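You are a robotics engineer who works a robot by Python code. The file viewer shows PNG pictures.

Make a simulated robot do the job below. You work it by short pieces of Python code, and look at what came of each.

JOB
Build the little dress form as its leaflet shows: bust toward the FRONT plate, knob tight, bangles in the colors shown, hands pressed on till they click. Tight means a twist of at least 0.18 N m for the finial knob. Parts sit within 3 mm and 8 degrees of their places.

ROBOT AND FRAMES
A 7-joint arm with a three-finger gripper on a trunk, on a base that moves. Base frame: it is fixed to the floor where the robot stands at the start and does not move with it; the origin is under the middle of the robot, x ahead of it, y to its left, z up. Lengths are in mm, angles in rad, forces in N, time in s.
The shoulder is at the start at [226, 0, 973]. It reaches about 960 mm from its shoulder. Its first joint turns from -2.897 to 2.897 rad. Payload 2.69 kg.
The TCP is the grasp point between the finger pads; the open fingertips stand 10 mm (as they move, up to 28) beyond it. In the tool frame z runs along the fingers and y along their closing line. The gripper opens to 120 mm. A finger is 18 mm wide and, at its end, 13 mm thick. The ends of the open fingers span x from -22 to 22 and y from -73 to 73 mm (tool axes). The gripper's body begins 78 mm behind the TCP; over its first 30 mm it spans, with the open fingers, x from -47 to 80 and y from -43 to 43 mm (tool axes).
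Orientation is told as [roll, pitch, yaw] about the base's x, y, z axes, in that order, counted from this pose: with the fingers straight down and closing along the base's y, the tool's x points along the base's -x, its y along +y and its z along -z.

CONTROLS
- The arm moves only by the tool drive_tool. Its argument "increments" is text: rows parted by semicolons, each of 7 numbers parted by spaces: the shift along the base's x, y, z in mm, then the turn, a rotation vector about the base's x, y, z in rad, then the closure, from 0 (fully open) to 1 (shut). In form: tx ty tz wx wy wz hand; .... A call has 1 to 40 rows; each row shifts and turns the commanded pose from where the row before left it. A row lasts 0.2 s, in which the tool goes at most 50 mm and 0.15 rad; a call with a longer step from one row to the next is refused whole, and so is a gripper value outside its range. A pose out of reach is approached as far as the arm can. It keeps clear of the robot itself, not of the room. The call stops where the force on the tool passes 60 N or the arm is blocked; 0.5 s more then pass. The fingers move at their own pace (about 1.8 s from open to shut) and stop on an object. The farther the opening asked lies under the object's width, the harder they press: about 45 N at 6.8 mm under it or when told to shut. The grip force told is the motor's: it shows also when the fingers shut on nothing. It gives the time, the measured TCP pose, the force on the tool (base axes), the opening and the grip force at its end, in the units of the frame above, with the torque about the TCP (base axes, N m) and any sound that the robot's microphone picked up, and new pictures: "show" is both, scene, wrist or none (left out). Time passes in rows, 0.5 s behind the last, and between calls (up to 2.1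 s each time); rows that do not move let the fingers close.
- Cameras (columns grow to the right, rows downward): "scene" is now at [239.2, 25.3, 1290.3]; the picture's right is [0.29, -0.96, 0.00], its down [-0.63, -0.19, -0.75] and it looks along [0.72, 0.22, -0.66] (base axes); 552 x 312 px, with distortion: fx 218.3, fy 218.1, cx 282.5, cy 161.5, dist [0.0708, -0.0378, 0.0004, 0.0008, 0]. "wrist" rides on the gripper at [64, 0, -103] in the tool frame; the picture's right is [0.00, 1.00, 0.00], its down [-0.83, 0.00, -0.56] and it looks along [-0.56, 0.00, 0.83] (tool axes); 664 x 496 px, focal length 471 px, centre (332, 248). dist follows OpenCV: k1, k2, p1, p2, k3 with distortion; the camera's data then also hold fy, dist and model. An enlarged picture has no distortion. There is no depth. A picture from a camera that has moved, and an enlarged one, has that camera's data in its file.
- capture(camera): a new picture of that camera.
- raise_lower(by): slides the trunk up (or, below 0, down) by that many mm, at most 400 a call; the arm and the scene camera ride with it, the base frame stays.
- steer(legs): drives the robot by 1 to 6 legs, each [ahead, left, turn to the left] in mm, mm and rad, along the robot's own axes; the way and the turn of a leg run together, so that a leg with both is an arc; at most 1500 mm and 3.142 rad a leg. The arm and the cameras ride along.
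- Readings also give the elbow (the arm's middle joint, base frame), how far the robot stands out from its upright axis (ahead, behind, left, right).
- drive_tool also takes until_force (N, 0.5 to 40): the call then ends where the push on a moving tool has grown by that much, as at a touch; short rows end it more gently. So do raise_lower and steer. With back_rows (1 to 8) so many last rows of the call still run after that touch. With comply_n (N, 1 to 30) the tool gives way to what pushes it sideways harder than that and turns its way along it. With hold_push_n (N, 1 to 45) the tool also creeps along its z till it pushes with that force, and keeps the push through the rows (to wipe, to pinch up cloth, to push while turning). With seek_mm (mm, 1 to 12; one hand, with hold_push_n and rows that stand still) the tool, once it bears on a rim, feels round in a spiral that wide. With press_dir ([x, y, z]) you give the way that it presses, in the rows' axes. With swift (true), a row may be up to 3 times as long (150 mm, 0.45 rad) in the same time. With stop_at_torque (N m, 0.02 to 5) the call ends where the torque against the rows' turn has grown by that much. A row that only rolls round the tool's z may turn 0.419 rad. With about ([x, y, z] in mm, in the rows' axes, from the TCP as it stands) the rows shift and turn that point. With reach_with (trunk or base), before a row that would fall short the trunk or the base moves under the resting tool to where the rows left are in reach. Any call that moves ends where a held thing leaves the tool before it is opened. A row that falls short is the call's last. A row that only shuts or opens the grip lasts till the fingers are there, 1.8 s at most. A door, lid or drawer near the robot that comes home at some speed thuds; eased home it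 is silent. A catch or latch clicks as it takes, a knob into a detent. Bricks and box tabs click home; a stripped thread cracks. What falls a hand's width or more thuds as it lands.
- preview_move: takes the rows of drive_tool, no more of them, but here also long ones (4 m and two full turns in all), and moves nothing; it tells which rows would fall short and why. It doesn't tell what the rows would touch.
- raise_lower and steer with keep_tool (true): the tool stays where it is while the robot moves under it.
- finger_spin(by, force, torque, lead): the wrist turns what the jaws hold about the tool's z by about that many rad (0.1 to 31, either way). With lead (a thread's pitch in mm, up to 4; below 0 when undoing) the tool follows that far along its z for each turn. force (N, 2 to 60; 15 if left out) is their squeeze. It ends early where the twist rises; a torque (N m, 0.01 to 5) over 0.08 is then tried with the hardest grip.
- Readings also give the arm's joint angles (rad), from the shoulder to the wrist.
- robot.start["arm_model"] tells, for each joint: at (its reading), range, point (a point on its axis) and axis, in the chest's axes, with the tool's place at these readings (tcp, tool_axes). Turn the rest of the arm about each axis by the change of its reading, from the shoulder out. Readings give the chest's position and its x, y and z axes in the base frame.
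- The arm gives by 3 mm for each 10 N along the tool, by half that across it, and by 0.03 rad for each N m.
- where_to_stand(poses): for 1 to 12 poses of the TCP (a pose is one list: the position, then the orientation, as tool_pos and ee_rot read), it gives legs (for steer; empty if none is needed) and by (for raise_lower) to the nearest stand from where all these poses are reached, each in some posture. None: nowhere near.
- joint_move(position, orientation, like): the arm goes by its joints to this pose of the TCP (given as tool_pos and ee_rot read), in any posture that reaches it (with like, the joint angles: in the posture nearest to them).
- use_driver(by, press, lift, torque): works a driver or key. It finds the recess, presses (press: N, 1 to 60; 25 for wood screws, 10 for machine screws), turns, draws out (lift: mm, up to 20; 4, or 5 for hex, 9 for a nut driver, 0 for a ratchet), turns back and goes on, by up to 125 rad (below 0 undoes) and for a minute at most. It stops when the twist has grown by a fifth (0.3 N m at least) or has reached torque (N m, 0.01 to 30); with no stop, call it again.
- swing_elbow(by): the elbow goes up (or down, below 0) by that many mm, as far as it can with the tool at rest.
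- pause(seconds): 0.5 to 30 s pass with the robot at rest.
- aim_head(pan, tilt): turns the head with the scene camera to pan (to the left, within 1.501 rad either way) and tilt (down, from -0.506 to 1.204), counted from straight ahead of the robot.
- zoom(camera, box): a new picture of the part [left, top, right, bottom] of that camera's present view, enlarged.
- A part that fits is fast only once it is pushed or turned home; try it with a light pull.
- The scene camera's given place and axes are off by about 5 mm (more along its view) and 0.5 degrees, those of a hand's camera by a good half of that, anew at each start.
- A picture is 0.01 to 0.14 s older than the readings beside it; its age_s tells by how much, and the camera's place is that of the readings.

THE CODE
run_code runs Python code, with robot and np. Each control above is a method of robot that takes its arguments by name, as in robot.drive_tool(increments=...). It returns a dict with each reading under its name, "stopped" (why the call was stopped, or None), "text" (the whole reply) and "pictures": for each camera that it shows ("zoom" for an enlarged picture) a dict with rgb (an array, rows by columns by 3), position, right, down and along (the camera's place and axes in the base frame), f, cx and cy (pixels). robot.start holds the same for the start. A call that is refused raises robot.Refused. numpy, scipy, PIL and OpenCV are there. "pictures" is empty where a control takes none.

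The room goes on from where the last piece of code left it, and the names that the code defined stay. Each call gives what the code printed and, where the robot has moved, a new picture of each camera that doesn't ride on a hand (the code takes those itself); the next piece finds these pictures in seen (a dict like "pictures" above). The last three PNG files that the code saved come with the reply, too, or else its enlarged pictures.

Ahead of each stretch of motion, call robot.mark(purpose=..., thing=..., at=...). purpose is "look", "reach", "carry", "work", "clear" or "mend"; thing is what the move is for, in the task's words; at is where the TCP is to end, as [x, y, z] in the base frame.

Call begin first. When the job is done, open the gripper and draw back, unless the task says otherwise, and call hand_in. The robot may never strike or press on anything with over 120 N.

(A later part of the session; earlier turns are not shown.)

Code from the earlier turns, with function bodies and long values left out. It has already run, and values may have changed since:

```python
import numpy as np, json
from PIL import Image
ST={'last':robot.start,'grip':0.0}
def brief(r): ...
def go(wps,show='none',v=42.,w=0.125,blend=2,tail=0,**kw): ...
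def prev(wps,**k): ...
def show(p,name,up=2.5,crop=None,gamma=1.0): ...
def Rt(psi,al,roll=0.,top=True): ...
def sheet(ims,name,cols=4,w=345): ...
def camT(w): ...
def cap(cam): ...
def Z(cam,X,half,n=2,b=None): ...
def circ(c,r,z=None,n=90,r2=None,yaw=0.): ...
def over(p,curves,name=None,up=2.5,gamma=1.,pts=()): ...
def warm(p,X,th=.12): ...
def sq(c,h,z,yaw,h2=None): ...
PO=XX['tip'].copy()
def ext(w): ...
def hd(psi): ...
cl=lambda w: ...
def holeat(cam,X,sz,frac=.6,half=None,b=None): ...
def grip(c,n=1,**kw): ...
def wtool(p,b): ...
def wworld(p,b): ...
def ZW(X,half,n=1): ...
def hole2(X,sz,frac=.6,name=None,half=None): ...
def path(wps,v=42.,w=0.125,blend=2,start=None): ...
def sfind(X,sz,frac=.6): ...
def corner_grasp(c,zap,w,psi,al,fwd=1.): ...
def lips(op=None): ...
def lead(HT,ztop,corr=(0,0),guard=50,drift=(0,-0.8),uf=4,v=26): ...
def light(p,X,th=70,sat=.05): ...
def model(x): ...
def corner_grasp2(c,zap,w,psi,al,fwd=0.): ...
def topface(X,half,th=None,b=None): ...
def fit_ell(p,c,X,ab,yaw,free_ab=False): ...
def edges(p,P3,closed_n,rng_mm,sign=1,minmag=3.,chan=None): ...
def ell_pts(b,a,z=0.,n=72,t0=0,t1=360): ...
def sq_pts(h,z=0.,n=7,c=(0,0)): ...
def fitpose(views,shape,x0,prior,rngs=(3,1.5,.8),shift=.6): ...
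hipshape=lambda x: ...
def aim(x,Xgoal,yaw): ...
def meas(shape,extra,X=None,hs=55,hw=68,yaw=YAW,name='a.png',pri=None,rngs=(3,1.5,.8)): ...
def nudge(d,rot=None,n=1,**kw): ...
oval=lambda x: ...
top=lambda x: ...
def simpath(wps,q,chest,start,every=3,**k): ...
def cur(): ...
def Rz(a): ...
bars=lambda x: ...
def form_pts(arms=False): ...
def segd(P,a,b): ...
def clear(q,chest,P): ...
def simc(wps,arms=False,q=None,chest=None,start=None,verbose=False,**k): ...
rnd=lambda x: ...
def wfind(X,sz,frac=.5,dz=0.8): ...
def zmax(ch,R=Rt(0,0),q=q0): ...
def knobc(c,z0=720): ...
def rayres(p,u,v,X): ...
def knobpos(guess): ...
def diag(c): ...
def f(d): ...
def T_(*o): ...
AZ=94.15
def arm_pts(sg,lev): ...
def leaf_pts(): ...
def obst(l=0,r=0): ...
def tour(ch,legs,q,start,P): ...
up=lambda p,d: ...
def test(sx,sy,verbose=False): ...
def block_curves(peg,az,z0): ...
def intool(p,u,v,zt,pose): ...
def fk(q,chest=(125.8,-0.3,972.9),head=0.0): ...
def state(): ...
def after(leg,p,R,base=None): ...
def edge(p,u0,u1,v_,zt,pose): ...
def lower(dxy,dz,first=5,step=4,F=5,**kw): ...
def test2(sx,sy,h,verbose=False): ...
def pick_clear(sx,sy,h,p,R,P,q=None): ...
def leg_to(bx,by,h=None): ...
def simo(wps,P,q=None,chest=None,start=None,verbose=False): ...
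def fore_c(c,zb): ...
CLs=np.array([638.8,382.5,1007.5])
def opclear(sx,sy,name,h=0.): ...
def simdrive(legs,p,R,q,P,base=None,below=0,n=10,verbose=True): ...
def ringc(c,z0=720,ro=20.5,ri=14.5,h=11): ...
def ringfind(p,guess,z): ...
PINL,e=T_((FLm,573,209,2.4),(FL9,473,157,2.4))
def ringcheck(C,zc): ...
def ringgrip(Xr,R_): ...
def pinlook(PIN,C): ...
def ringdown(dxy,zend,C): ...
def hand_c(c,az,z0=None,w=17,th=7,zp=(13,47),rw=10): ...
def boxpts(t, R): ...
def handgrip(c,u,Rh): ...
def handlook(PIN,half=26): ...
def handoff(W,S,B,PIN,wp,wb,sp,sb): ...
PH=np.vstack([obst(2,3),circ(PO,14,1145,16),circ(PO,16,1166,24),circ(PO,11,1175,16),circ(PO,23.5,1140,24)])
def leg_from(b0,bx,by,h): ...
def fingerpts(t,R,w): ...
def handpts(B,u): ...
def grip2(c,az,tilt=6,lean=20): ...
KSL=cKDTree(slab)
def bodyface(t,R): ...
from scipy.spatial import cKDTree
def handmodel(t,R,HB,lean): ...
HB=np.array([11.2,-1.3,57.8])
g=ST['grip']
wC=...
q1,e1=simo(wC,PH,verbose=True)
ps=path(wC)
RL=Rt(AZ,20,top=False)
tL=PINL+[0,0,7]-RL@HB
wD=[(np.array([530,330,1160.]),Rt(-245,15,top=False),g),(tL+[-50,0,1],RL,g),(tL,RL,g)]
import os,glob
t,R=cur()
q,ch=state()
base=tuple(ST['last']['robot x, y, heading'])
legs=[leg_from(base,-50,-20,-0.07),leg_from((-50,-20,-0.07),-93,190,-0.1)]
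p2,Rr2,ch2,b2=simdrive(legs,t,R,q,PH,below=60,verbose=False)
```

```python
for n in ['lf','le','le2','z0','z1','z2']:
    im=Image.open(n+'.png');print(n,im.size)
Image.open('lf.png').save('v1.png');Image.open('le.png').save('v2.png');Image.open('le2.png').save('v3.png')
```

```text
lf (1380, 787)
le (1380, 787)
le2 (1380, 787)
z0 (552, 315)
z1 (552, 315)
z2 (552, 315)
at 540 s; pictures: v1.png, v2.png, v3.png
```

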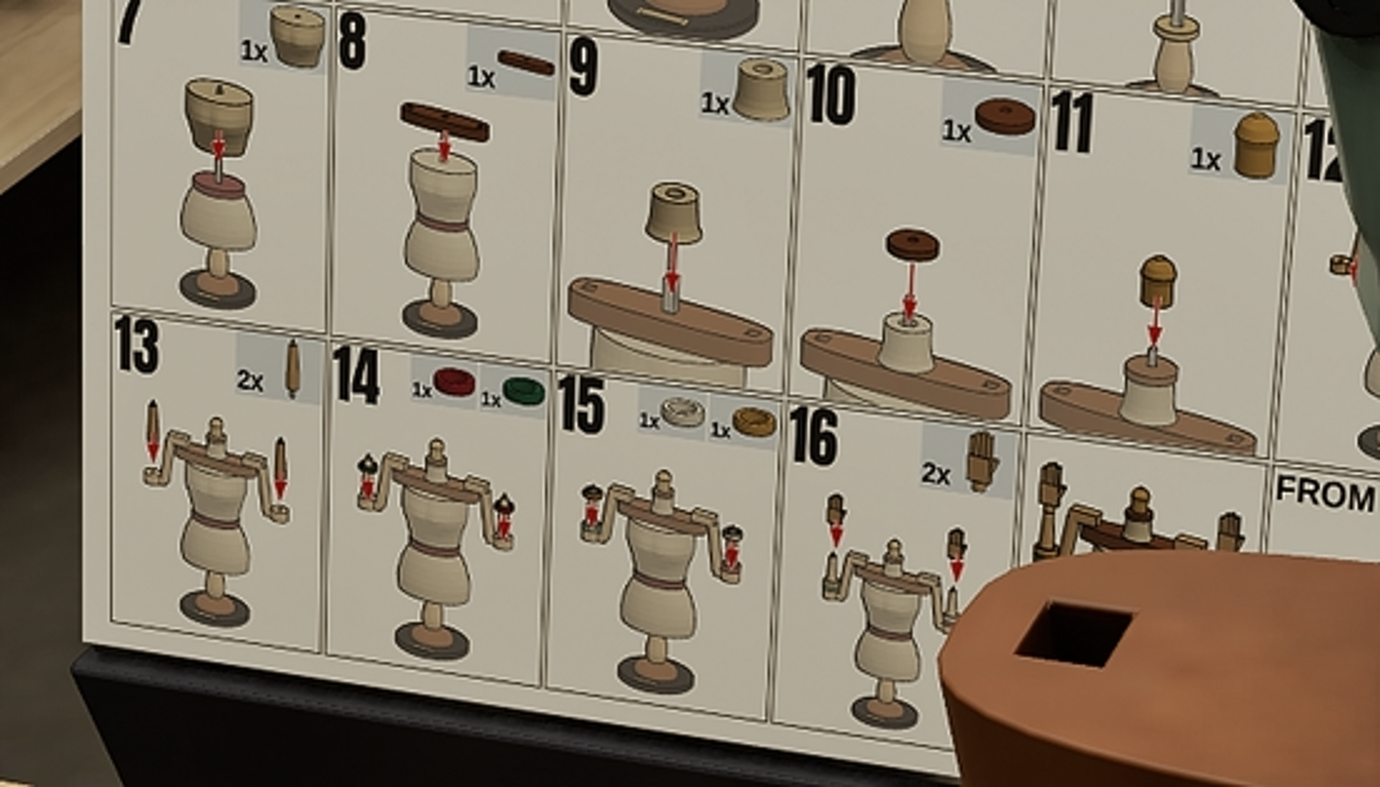

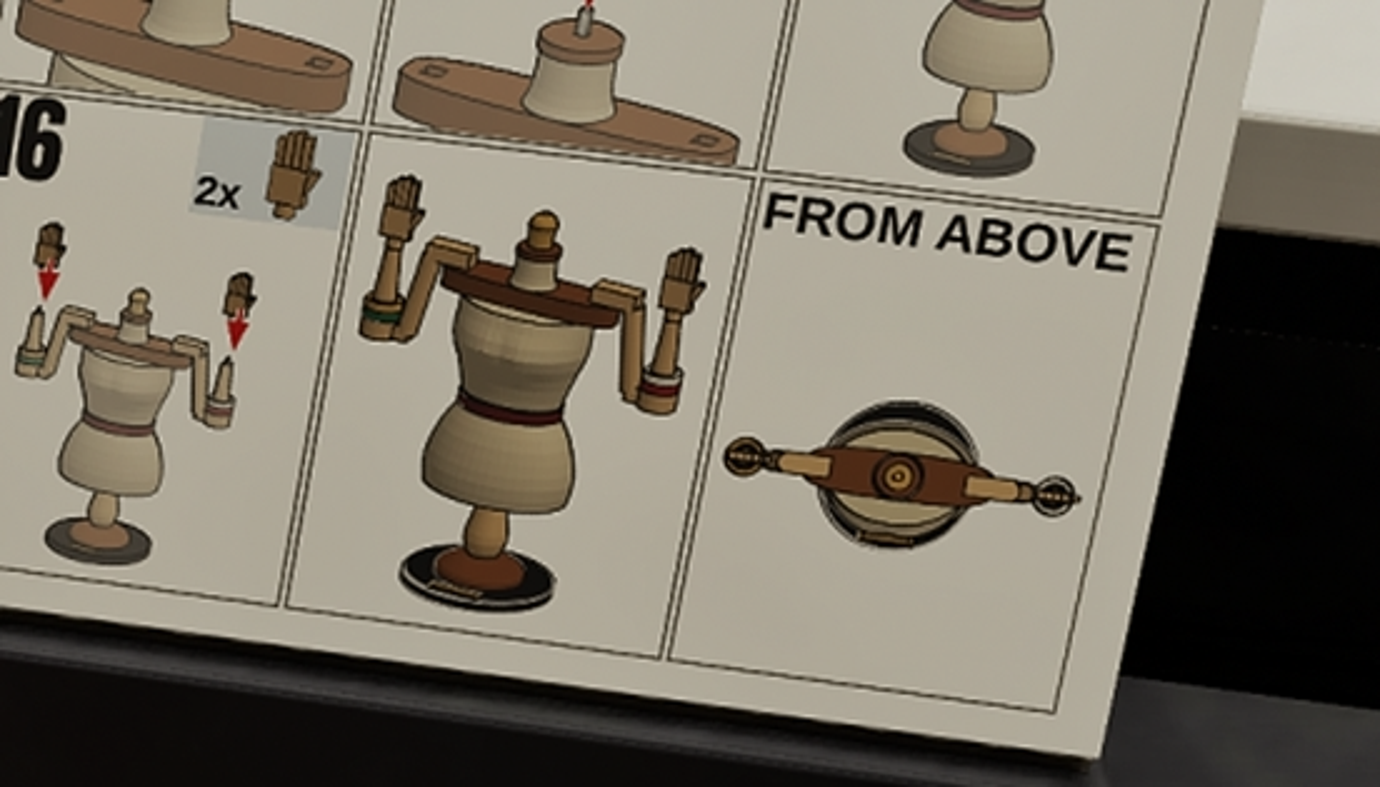

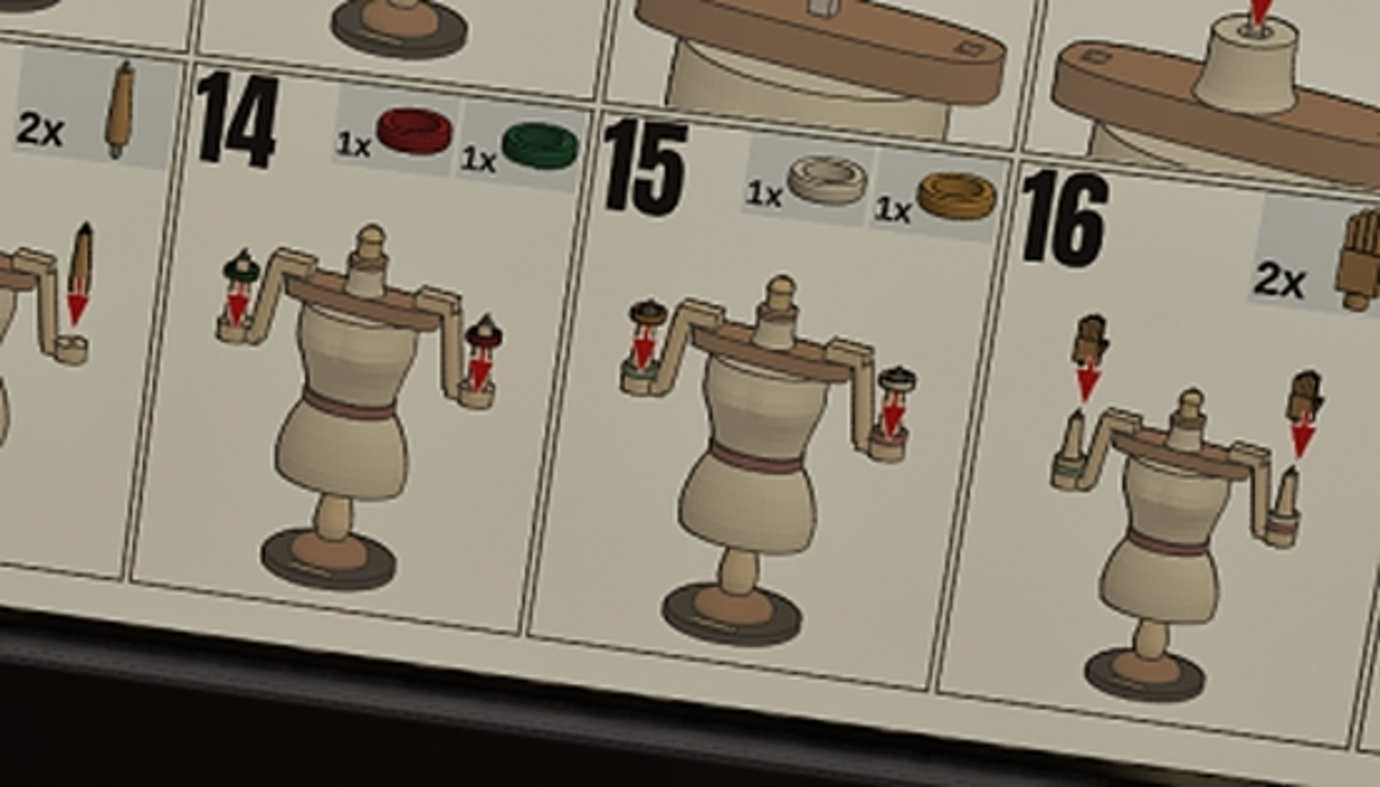

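```python
r=brief(robot.steer(legs=legs))
print(r['robot x, y, heading'])
t,R=cur();g=ST['grip']
wD=[(np.array([530,330,1160.]),Rt(-245,15,top=False),g),(tL+[-50,0,1],RL,g),(tL,RL,g)]
q2,e2=simo(wD,PH,verbose=True); prev(wD)
S=Z('scene',PINL-[0,0,20],70,4)
over(S,[circ(PINL,2.9),circ(PINL,8.5,PINL[2]-10.5),circ(CLs,19)],'us.png',2.2,0.8)
```

```text
t 544.0 pos [527.9, 132.6, 1129.2] rot [-0.002, 0.002, 2.895] F [-0.1, -0.4, -0.5] T [-0.02, 0.02, 0.01] open 12.2 gf 44.8 
 q [1.04, 2.096, -1.079, 1.758, -0.93, 1.881, 1.089] elbow [283.7, -98.0, 1233.7] chest [32.5, 176.1, 1038.2] stopped None
[-92.9, 190.3, -0.115]
rows 14 min clearance {'upper': 175, 'fore': 118, 'wrist': 76, 'cam': 56} max ik err 0.1 max q1 1.03 end q [ 0.35  2.15 -1.36  1.19 -0.84  1.69  2.44] elbow [ 413.   61. 1241.]
[ 528.  139. 1130.] [ 1.03  2.11 -1.09  1.75 -0.91  1.87  1.13] [ 285.  -96. 1237.] {'upper': 326, 'fore': 173, 'wrist': 95, 'cam': 72}
[ 529.  209. 1141.] [ 0.88  2.16 -1.14  1.68 -0.8   1.84  1.54] [ 317.  -62. 1251.] {'upper': 287, 'fore': 162, 'wrist': 76, 'cam': 71}
[ 530.  287. 1153.] [ 0.7   2.16 -1.16  1.6  -0.74  1.79  2.01] [ 355.  -26. 1250.] {'upper': 242, 'fore': 161, 'wrist': 86, 'cam': 66}
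[ 556.  350. 1164.] [ 0.55  2.16 -1.21  1.49 -0.76  1.7   2.39] [ 382.   10. 1249.] {'upper': 209, 'fore': 152, 'wrist': 100, 'cam': 71}
[ 628.  376. 1168.] [ 0.38  2.15 -1.34  1.24 -0.82  1.67  2.47] [ 408.   54. 1244.] {'upper': 180, 'fore': 123, 'wrist': 93, 'cam': 58}
14 every row is in reach
at 544 s; pictures: scene, us.png
```

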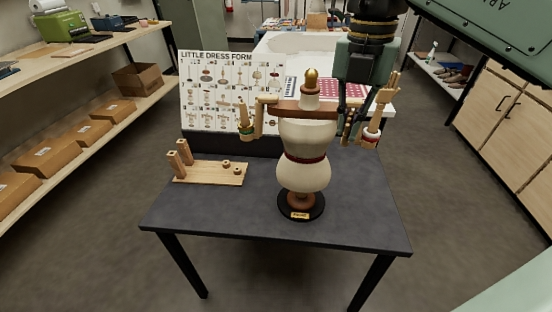

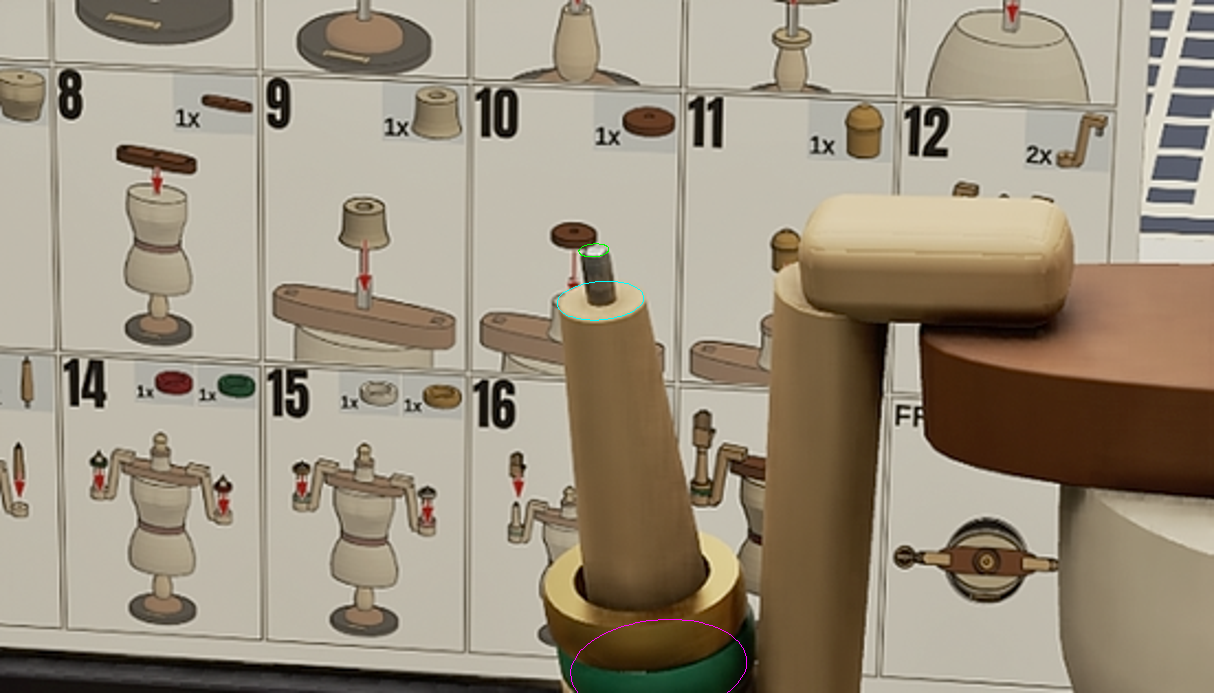

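```python
PINL=PINL+np.array([0,-0.3,0])
tL=PINL+[0,0,7.5]-RL@HB
wD=[(np.array([530,330,1161.]),Rt(-245,15,top=False),g),(tL+[-50,0,2],RL,g),(tL,RL,g,28)]
r=go(wD)
W,S,B=handlook(PINL)
print(B-PINL, cur()[1].T@[0,0,1])
```

```text
t 547.3 pos [639.5, 375.0, 1169.6] rot [-0.002, -0.348, 1.648] F [0.8, -0.2, 0.0] T [0.01, 0.0, 0.01] open 12.2 gf 44.6 
 q [0.319, 2.058, -1.229, 1.18, -0.972, 1.77, 2.494] elbow [427.7, 64.0, 1218.2] chest [32.5, 176.3, 1038.5] stopped None
  >> joints allow a turn about the tool's z of: [0.524, -5.585]
base [ 640.12  384.24 1111.44]
[ 0.32 -0.56  8.54] [-0.34 -0.   -0.94]
at 547 s; pictures: scene, uw.png, us.png
```

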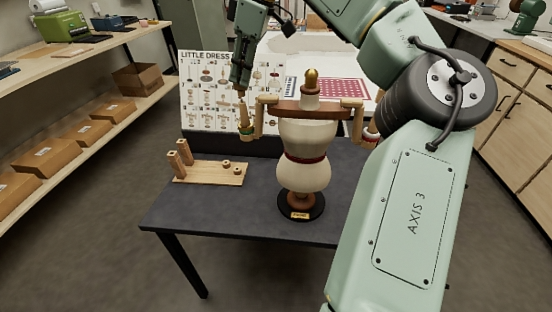

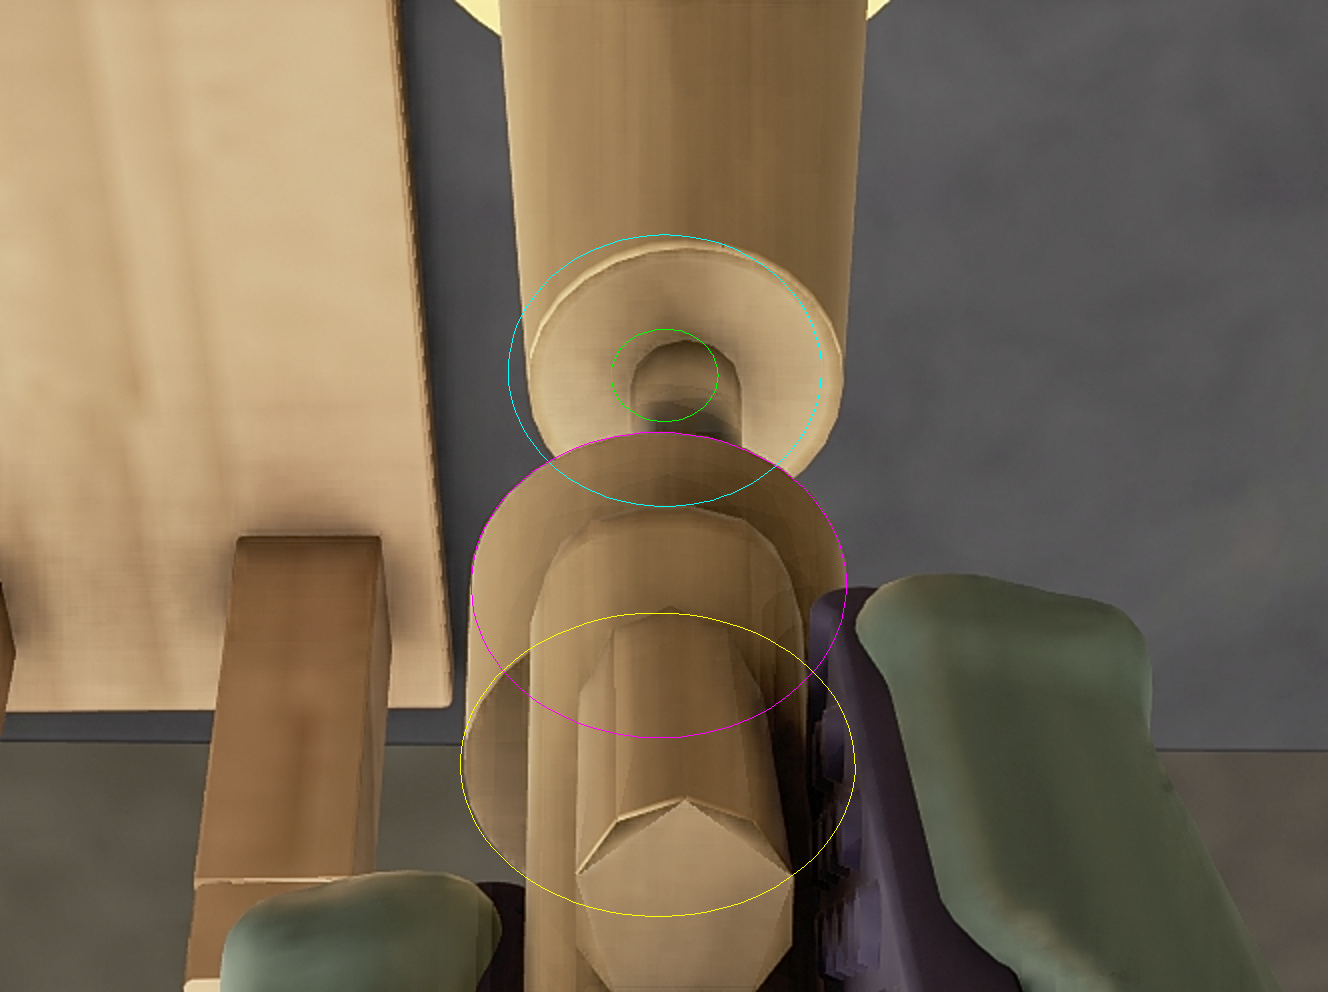

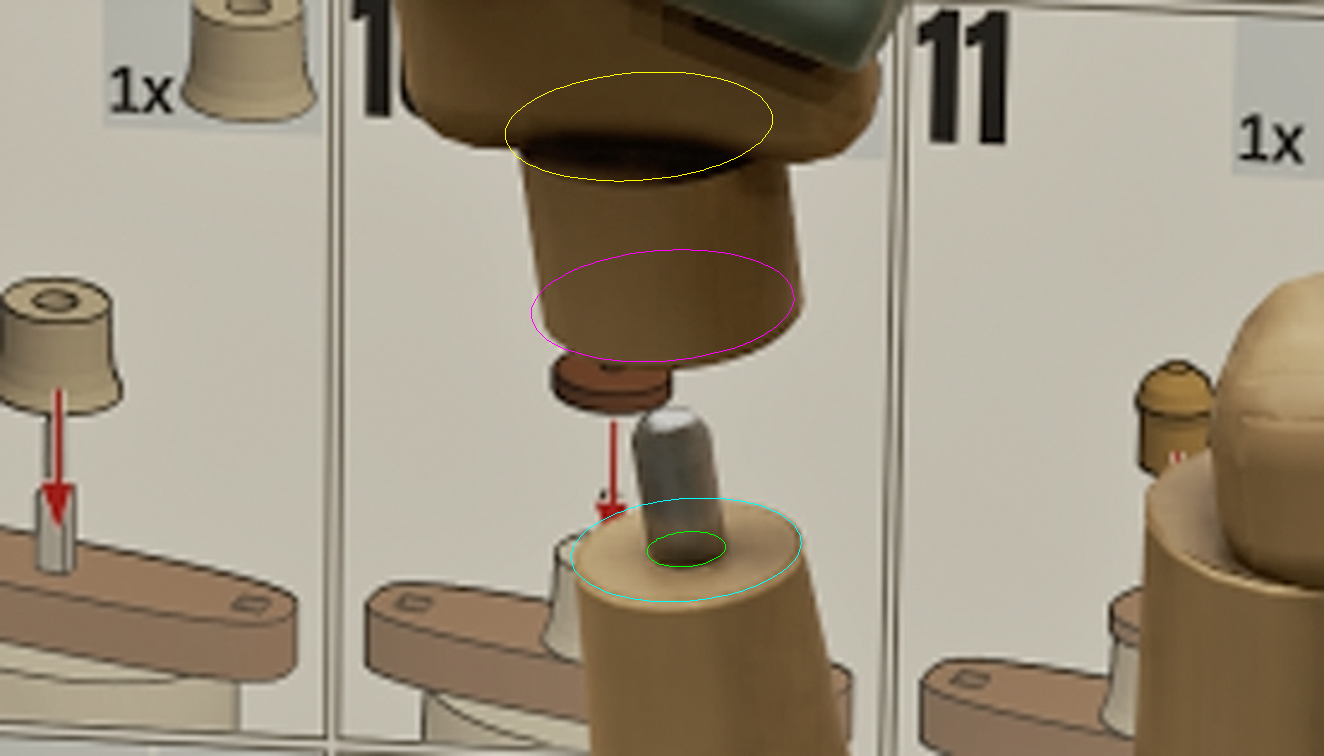

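```python
d,res=handoff(W,S,B,PINL,(21.5,9),(0,0),(0,2),(9,8))
print(d,res)
```

```text
[ -1.49   0.64 -18.15] [-0.    0.05  0.03  0.   -0.04 -0.03  0.   -0.05 -0.03 -0.    0.05  0.03]
at 547 s; pictures: none, as the robot has not moved
```

```python
robot.mark(purpose='work',thing='second hand',at=[float(x) for x in np.round(cur()[0]+d)])
r=lower(d[:2],21.5,first=4,step=3.5,F=7)
W,S,B=handlook(PINL)
print(B-PINL)
```

```text
t 548.8 pos [637.4, 375.9, 1151.9] rot [-0.002, -0.342, 1.649] F [0.5, -0.5, 4.7] T [-0.12, -0.01, -0.02] open 12.2 gf 44.0 
 q [0.344, 2.035, -1.237, 1.246, -0.979, 1.733, 2.51] elbow [431.0, 52.9, 1206.0] chest [32.2, 176.1, 1038.7] stopped None
  >> joints allow a turn about the tool's z of: [0.524, -5.585]
  >> heard: snap
base [ 637.69  384.51 1093.72]
[-2.11 -0.29 -9.18]
at 549 s; pictures: scene, uw.png, us.png
```

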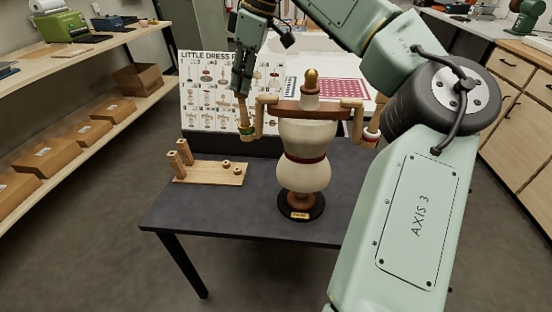

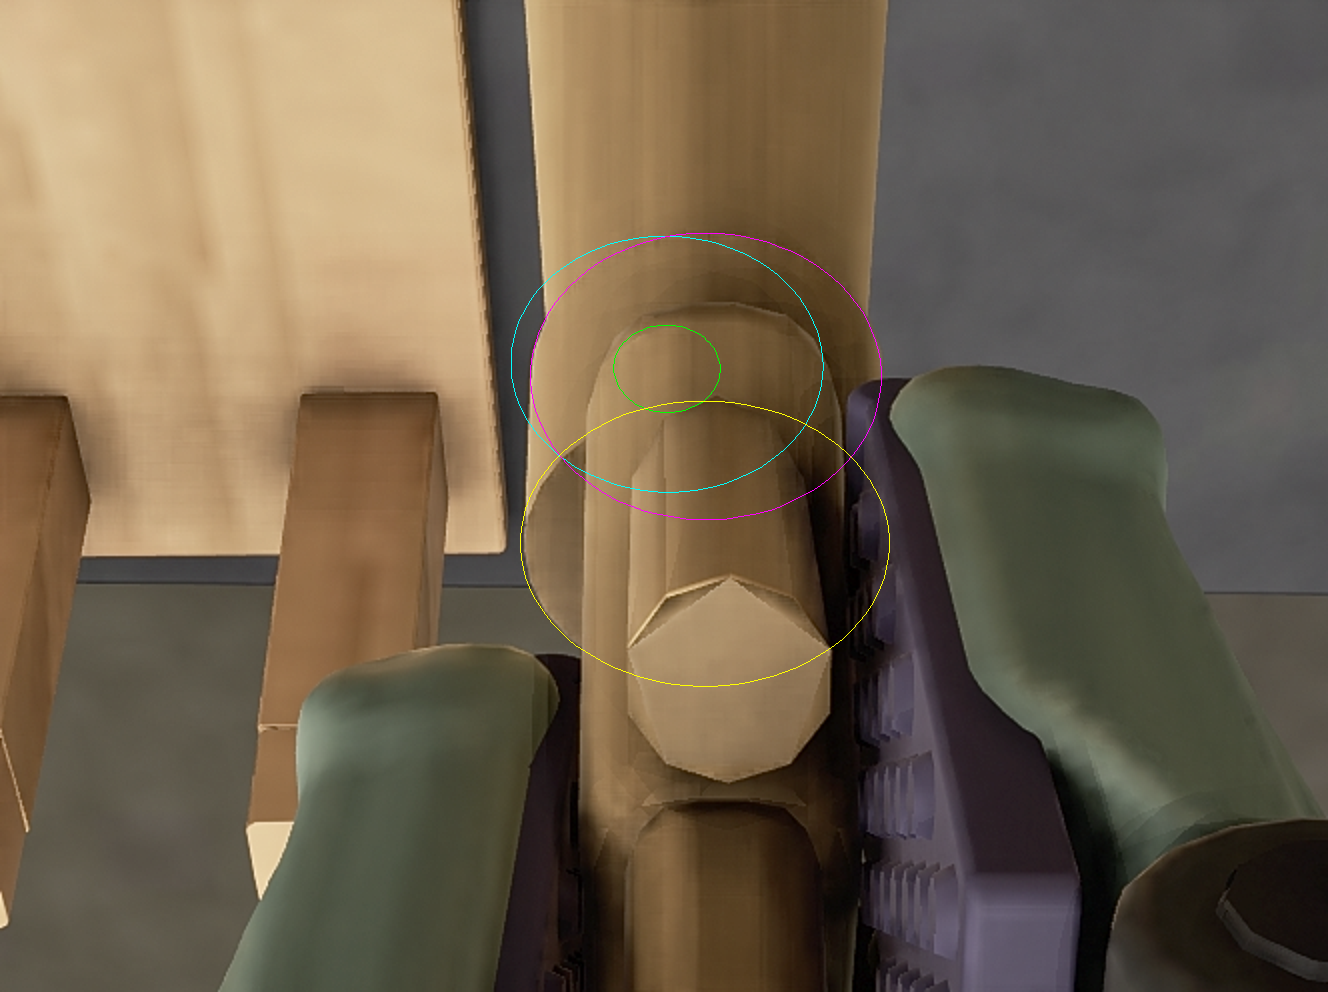

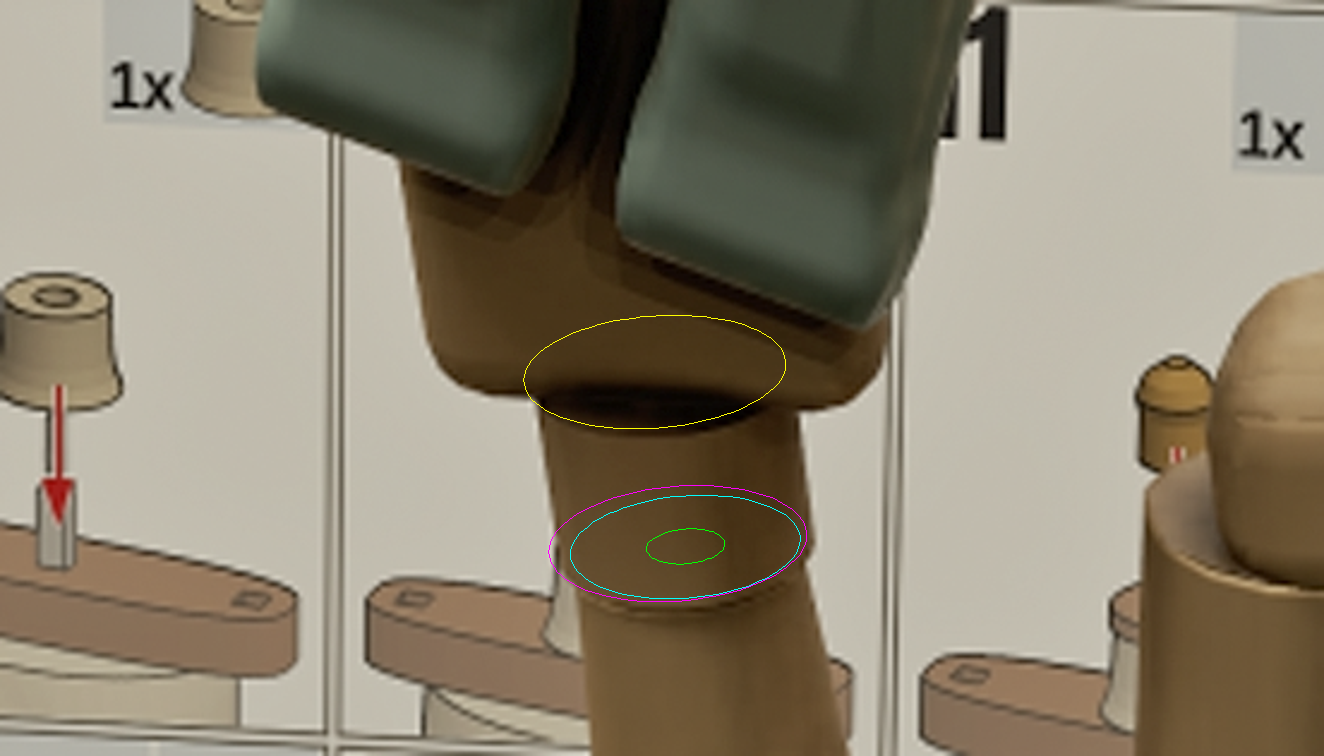

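```python
S0=Z('scene',PINL-[0,0,40],62,3)
r=nudge([0,0,6.5],n=3,until_force=10)
W,S,B=handlook(PINL)
print(B-PINL)
S1=Z('scene',PINL-[0,0,40],62,3)
sheet([Image.fromarray(S0['rgb']).crop((180,0,380,312)),Image.fromarray(S1['rgb']).crop((180,0,380,312))],'c.png',2,600)
```

```text
t 549.8 pos [639.6, 377.4, 1155.5] rot [0.0, -0.346, 1.649] F [-0.2, -0.2, -1.3] T [-0.04, 0.01, 0.01] open 12.2 gf 44.9 
 q [0.339, 2.04, -1.236, 1.23, -0.976, 1.74, 2.506] elbow [429.3, 56.8, 1208.5] chest [32.6, 176.3, 1038.4] stopped None
  >> joints allow a turn about the tool's z of: [0.524, -5.585]
base [ 640.2   386.55 1097.33]
[ 0.4   1.75 -5.57]
at 550 s; pictures: scene, uw.png, us.png, c.png
```

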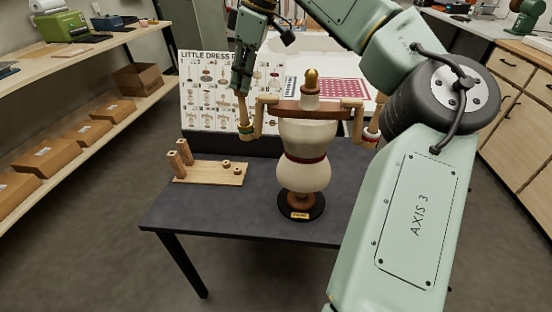

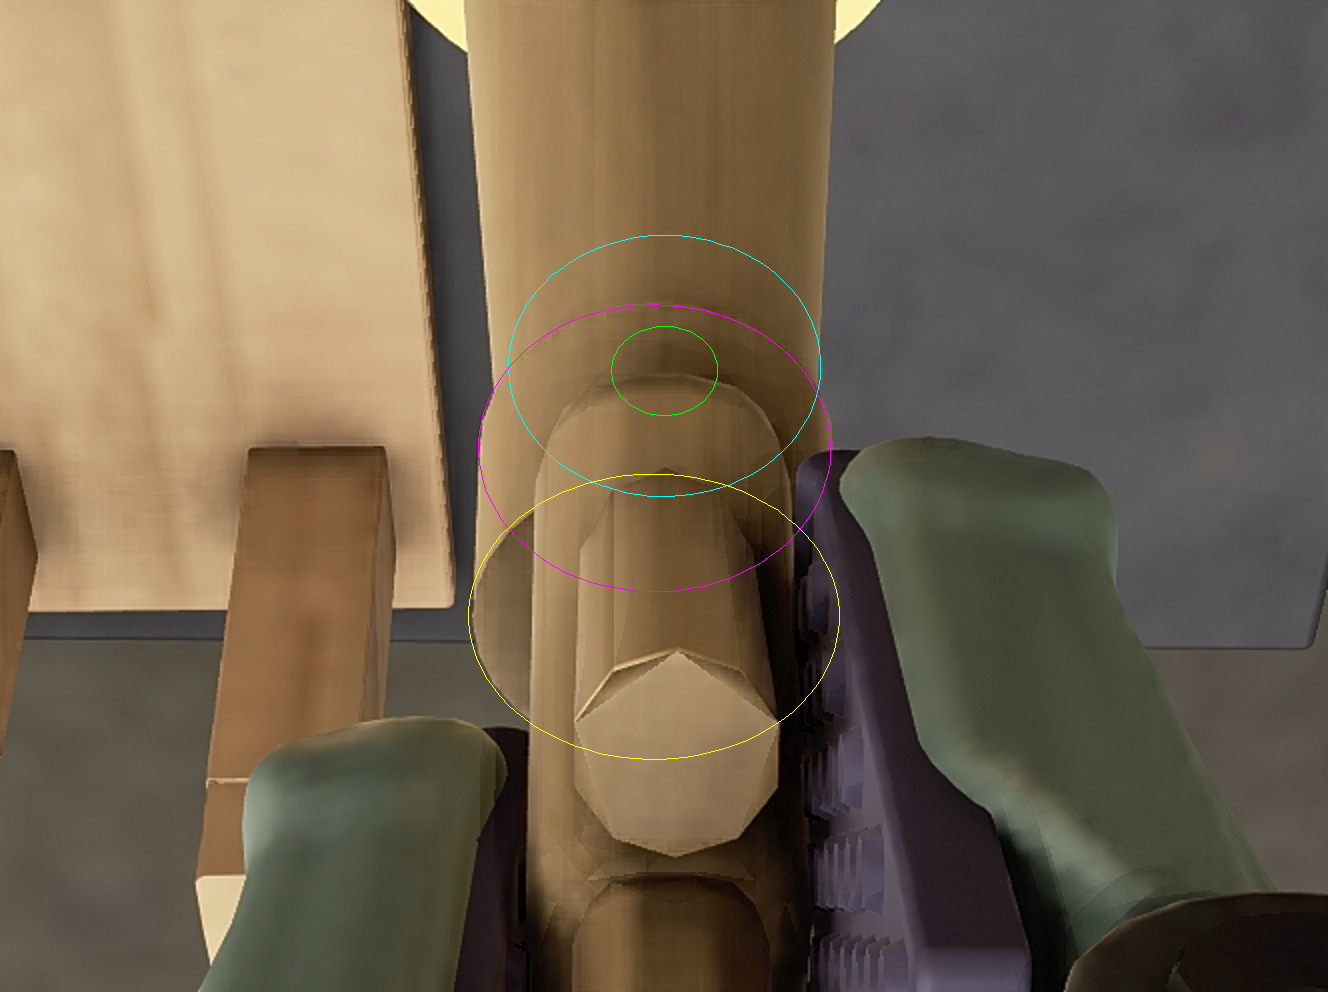

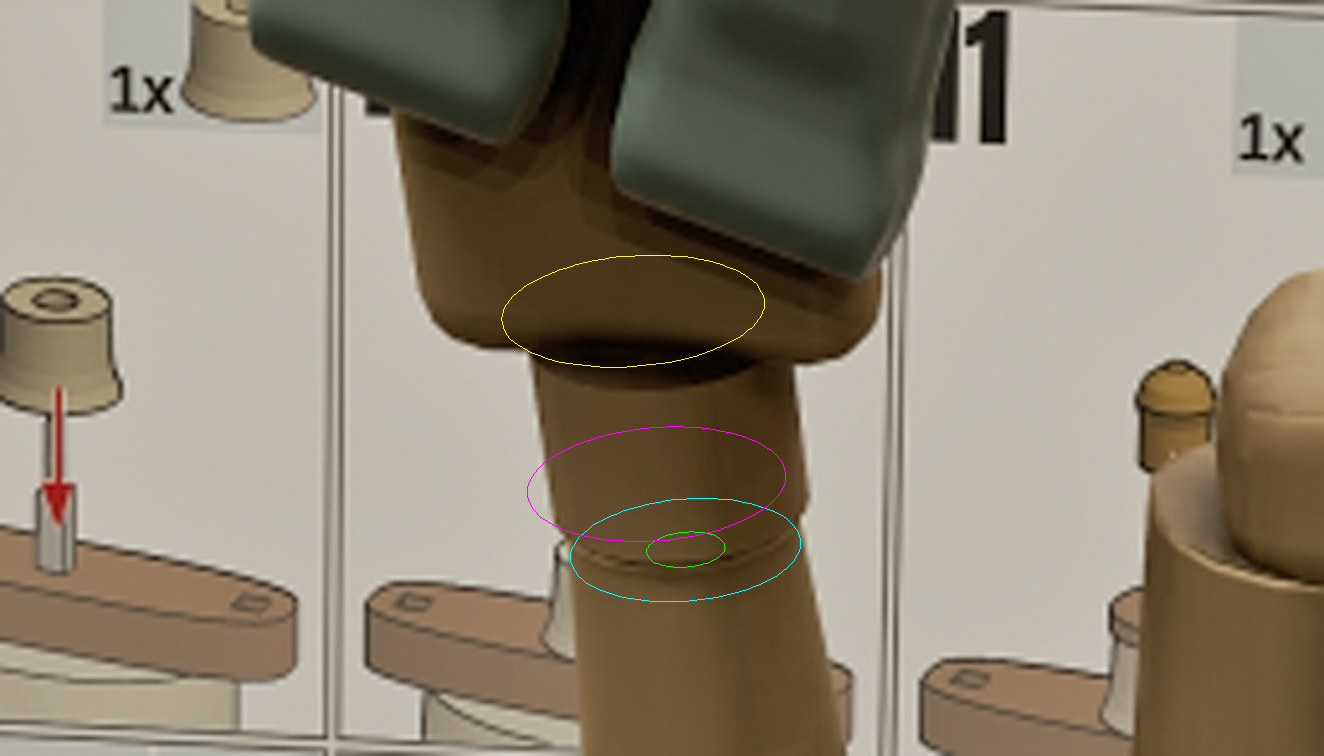

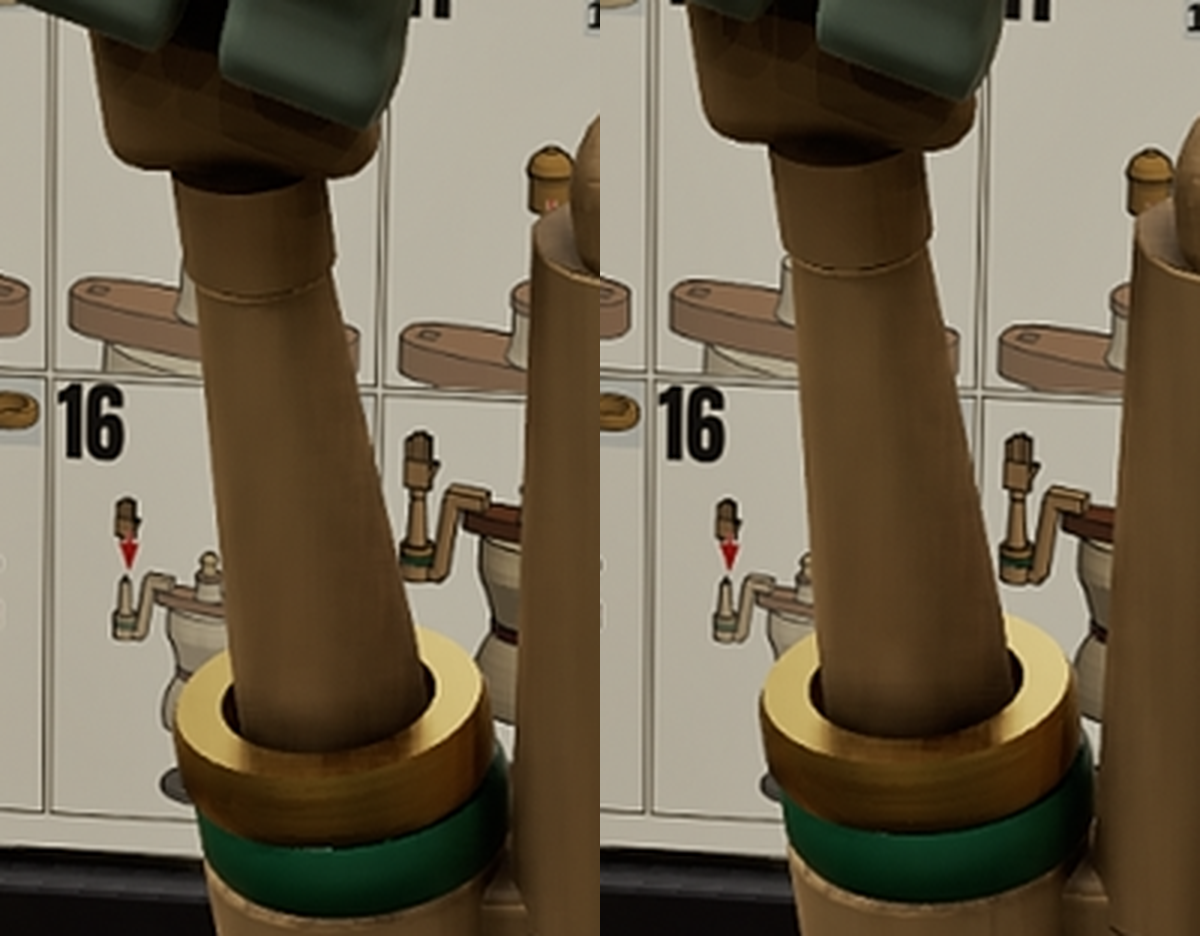

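```python
r=lower([-0.8,-0.6],6.5,first=2.5,step=2,F=7)
t,R=cur();print(t+R@HB-PINL)
S2=Z('scene',PINL-[0,0,40],62,3)
sheet([Image.fromarray(S_['rgb']).crop((180,0,440,312)) for S_ in (S0,S2)],'c.png',2,680)
```

```text
t 550.7 pos [636.3, 375.3, 1153.2] rot [-0.004, -0.336, 1.651] F [1.1, -2.2, 5.9] T [-0.3, -0.08, 0.02] open 12.2 gf 44.5 
 q [0.346, 2.039, -1.237, 1.25, -0.979, 1.733, 2.512] elbow [431.7, 55.3, 1208.9] chest [32.3, 176.1, 1038.7] stopped None
  >> joints allow a turn about the tool's z of: [0.524, -5.585]
[-2.6  -0.89 -7.95]
at 551 s; pictures: scene, c.png
```

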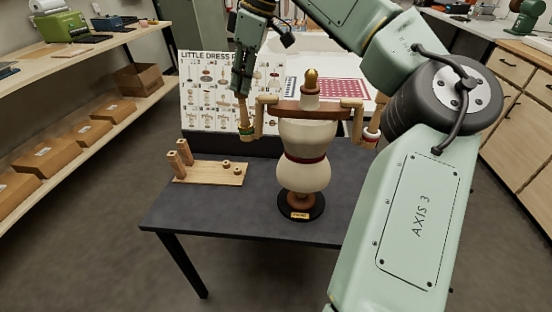

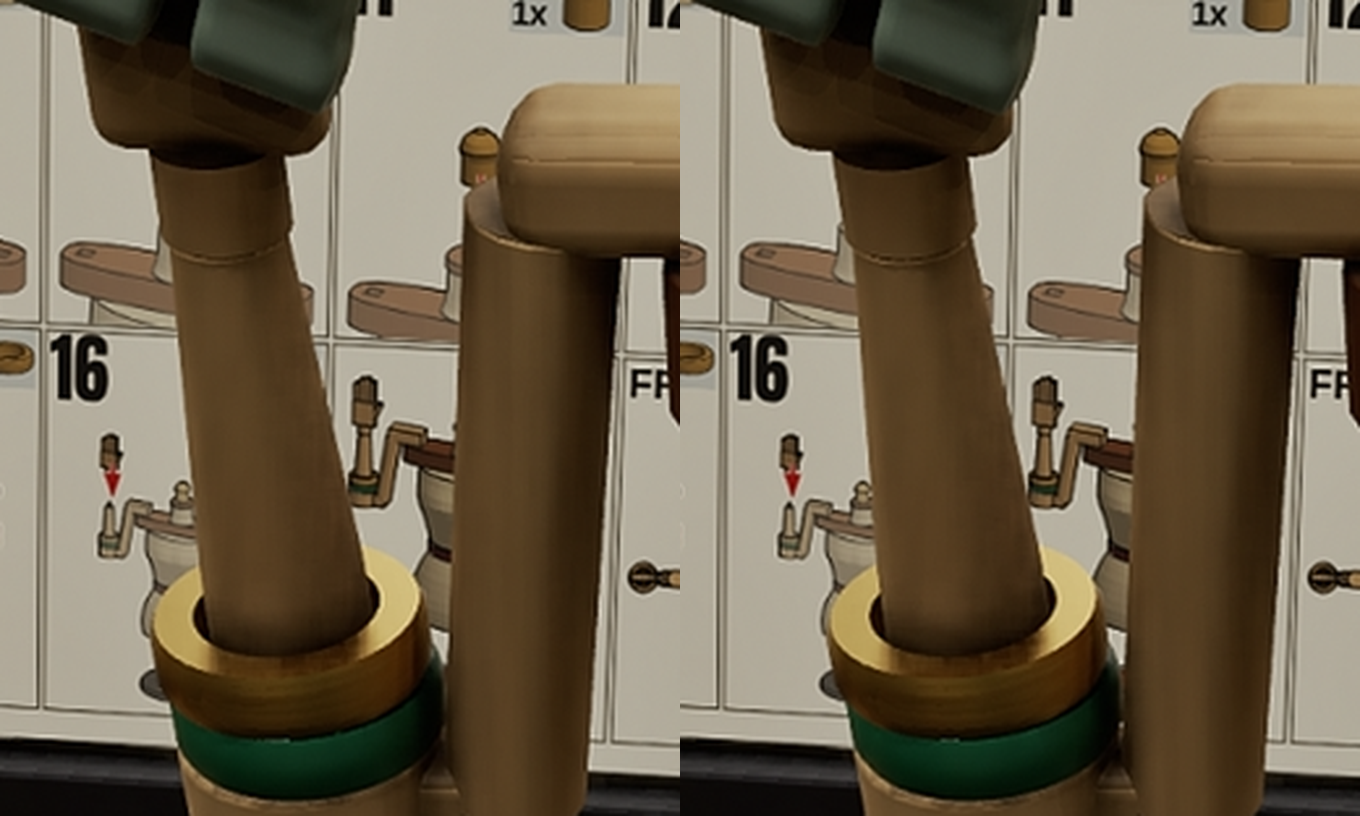

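```python
t,R=cur();uL=hd(AZ)
BL=np.array([639.0,384.8,1093.0])
hpL=np.r_[handpts(BL,uL),np.vstack([circ(BL,11,z) for z in np.arange(1010,1106,5.)])]
KHL=cKDTree(hpL)
g1=cl(46)
Rout=Rt(AZ-8,22,top=False)
wE=[(t+uL*76+[0,0,10],RL,g1,30),(t+uL*84+[-70,0,12],RL,g1),(np.array([490,440,1165.]),Rout,0.)]
ps=path(wE)
for p,R_,g_ in ps:
    w_=120*(1-g_)
    print(np.round(p),round(w_),'fingers',round(KHL.query(fingerpts(p,R_,w_))[0].min(),1),'body',round(KHL.query(boxpts(p,R_))[0].min(),1))
simo(wE,PH);prev(wE)
```

```text
[ 636.  384. 1154.] 46 fingers 14.3 body 53.8
[ 634.  405. 1157.] 46 fingers 14.3 body 51.9
[ 629.  433. 1161.] 46 fingers 19.6 body 43.6
[ 609.  451. 1163.] 46 fingers 34.8 body 47.1
[ 571.  455. 1165.] 46 fingers 42.8 body 48.9
[ 530.  450. 1165.] 120 fingers 38.5 body 75.1
[ 501.  443. 1165.] 120 fingers 52.8 body 103.4
[ 490.  440. 1165.] 120 fingers 62.0 body 115.2
rows 8 min clearance {'upper': 148, 'fore': 99, 'wrist': 90, 'cam': 52} max ik err 6.9 max q1 0.47 end q [ 0.47  2.13 -1.08  1.69 -0.85  1.52  2.99] elbow [ 397.   28. 1243.]
8 every row is in reach
at 551 s; pictures: scene
```

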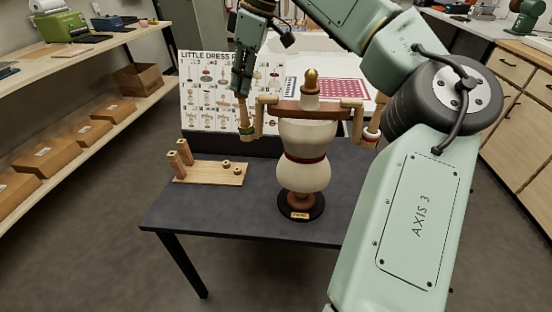

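```python
Rout=Rt(AZ+14,20,top=False)
robot.mark(purpose='clear',thing='second hand',at=[490.,440.,1165.])
r=grip(g1)
t,R=cur()
wE=[(t+uL*76+[0,0,12],RL,g1,30),(t+uL*84+[-70,0,14],RL,g1),(np.array([490,440,1165.]),Rout,0.)]
ps=path(wE)
cmin=min(min(KHL.query(fingerpts(p,R_,120*(1-g_)))[0].min(),KHL.query(boxpts(p,R_))[0].min()) for p,R_,g_ in ps)
print('clearance',cmin,'force',r['force'])
if cmin>10 and np.linalg.norm(r['force'])<3:
    r=go(wE,tail=3)
```

```text
t 552.8 pos [636.0, 375.9, 1156.2] rot [-0.005, -0.346, 1.65] F [-0.3, 0.3, 0.8] T [0.0, 0.0, 0.02] open 46.1 gf 0.0 
 q [0.347, 2.042, -1.232, 1.243, -0.972, 1.737, 2.51] elbow [430.1, 55.1, 1213.8] chest [32.5, 176.3, 1038.5] stopped None
  >> mean force: [0.02, -0.09, 0.17]
  >> joints allow a turn about the tool's z of: [0.524, -5.585]
clearance 13.432331252420676 force [-0.3, 0.3, 0.8]
t 555.9 pos [490.7, 441.0, 1156.8] rot [0.004, -0.353, 1.876] F [-1.0, -0.4, -0.2] T [-0.02, 0.01, 0.05] open 119.9 gf 0.1 
 q [0.346, 2.035, -1.077, 1.607, -0.869, 1.679, 2.691] elbow [425.6, 54.4, 1214.5] chest [32.6, 176.3, 1038.4] stopped None
  >> mean force: [-0.06, 0.16, 0.07]
  >> joints allow a turn about the tool's z of: [0.349, -5.76]
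at 556 s; pictures: scene
```

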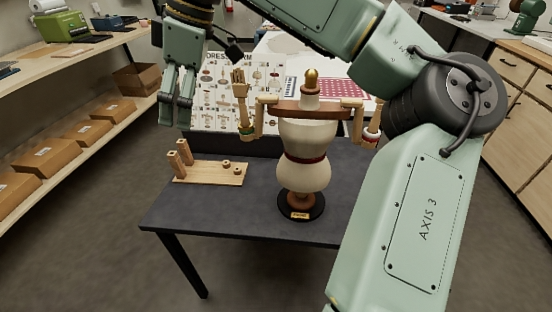

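```python
S=Z('scene',np.array([PO[0],PO[1],980.]),260,4); show(S,'a.png',2.4,gamma=0.85)
S=Z('scene',BL+[0,-10,0],105,4)
cv=hand_c(BL,AZ,th=6,rw=9.5)+[circ(CLs,19),np.array([BL,BL+[0,0,83]])]
over(S,cv,'b.png',2.4,0.85)
show(cap('wrist'),'c.png',1.4)
```

```text
at 556 s; pictures: a.png, b.png, c.png
```

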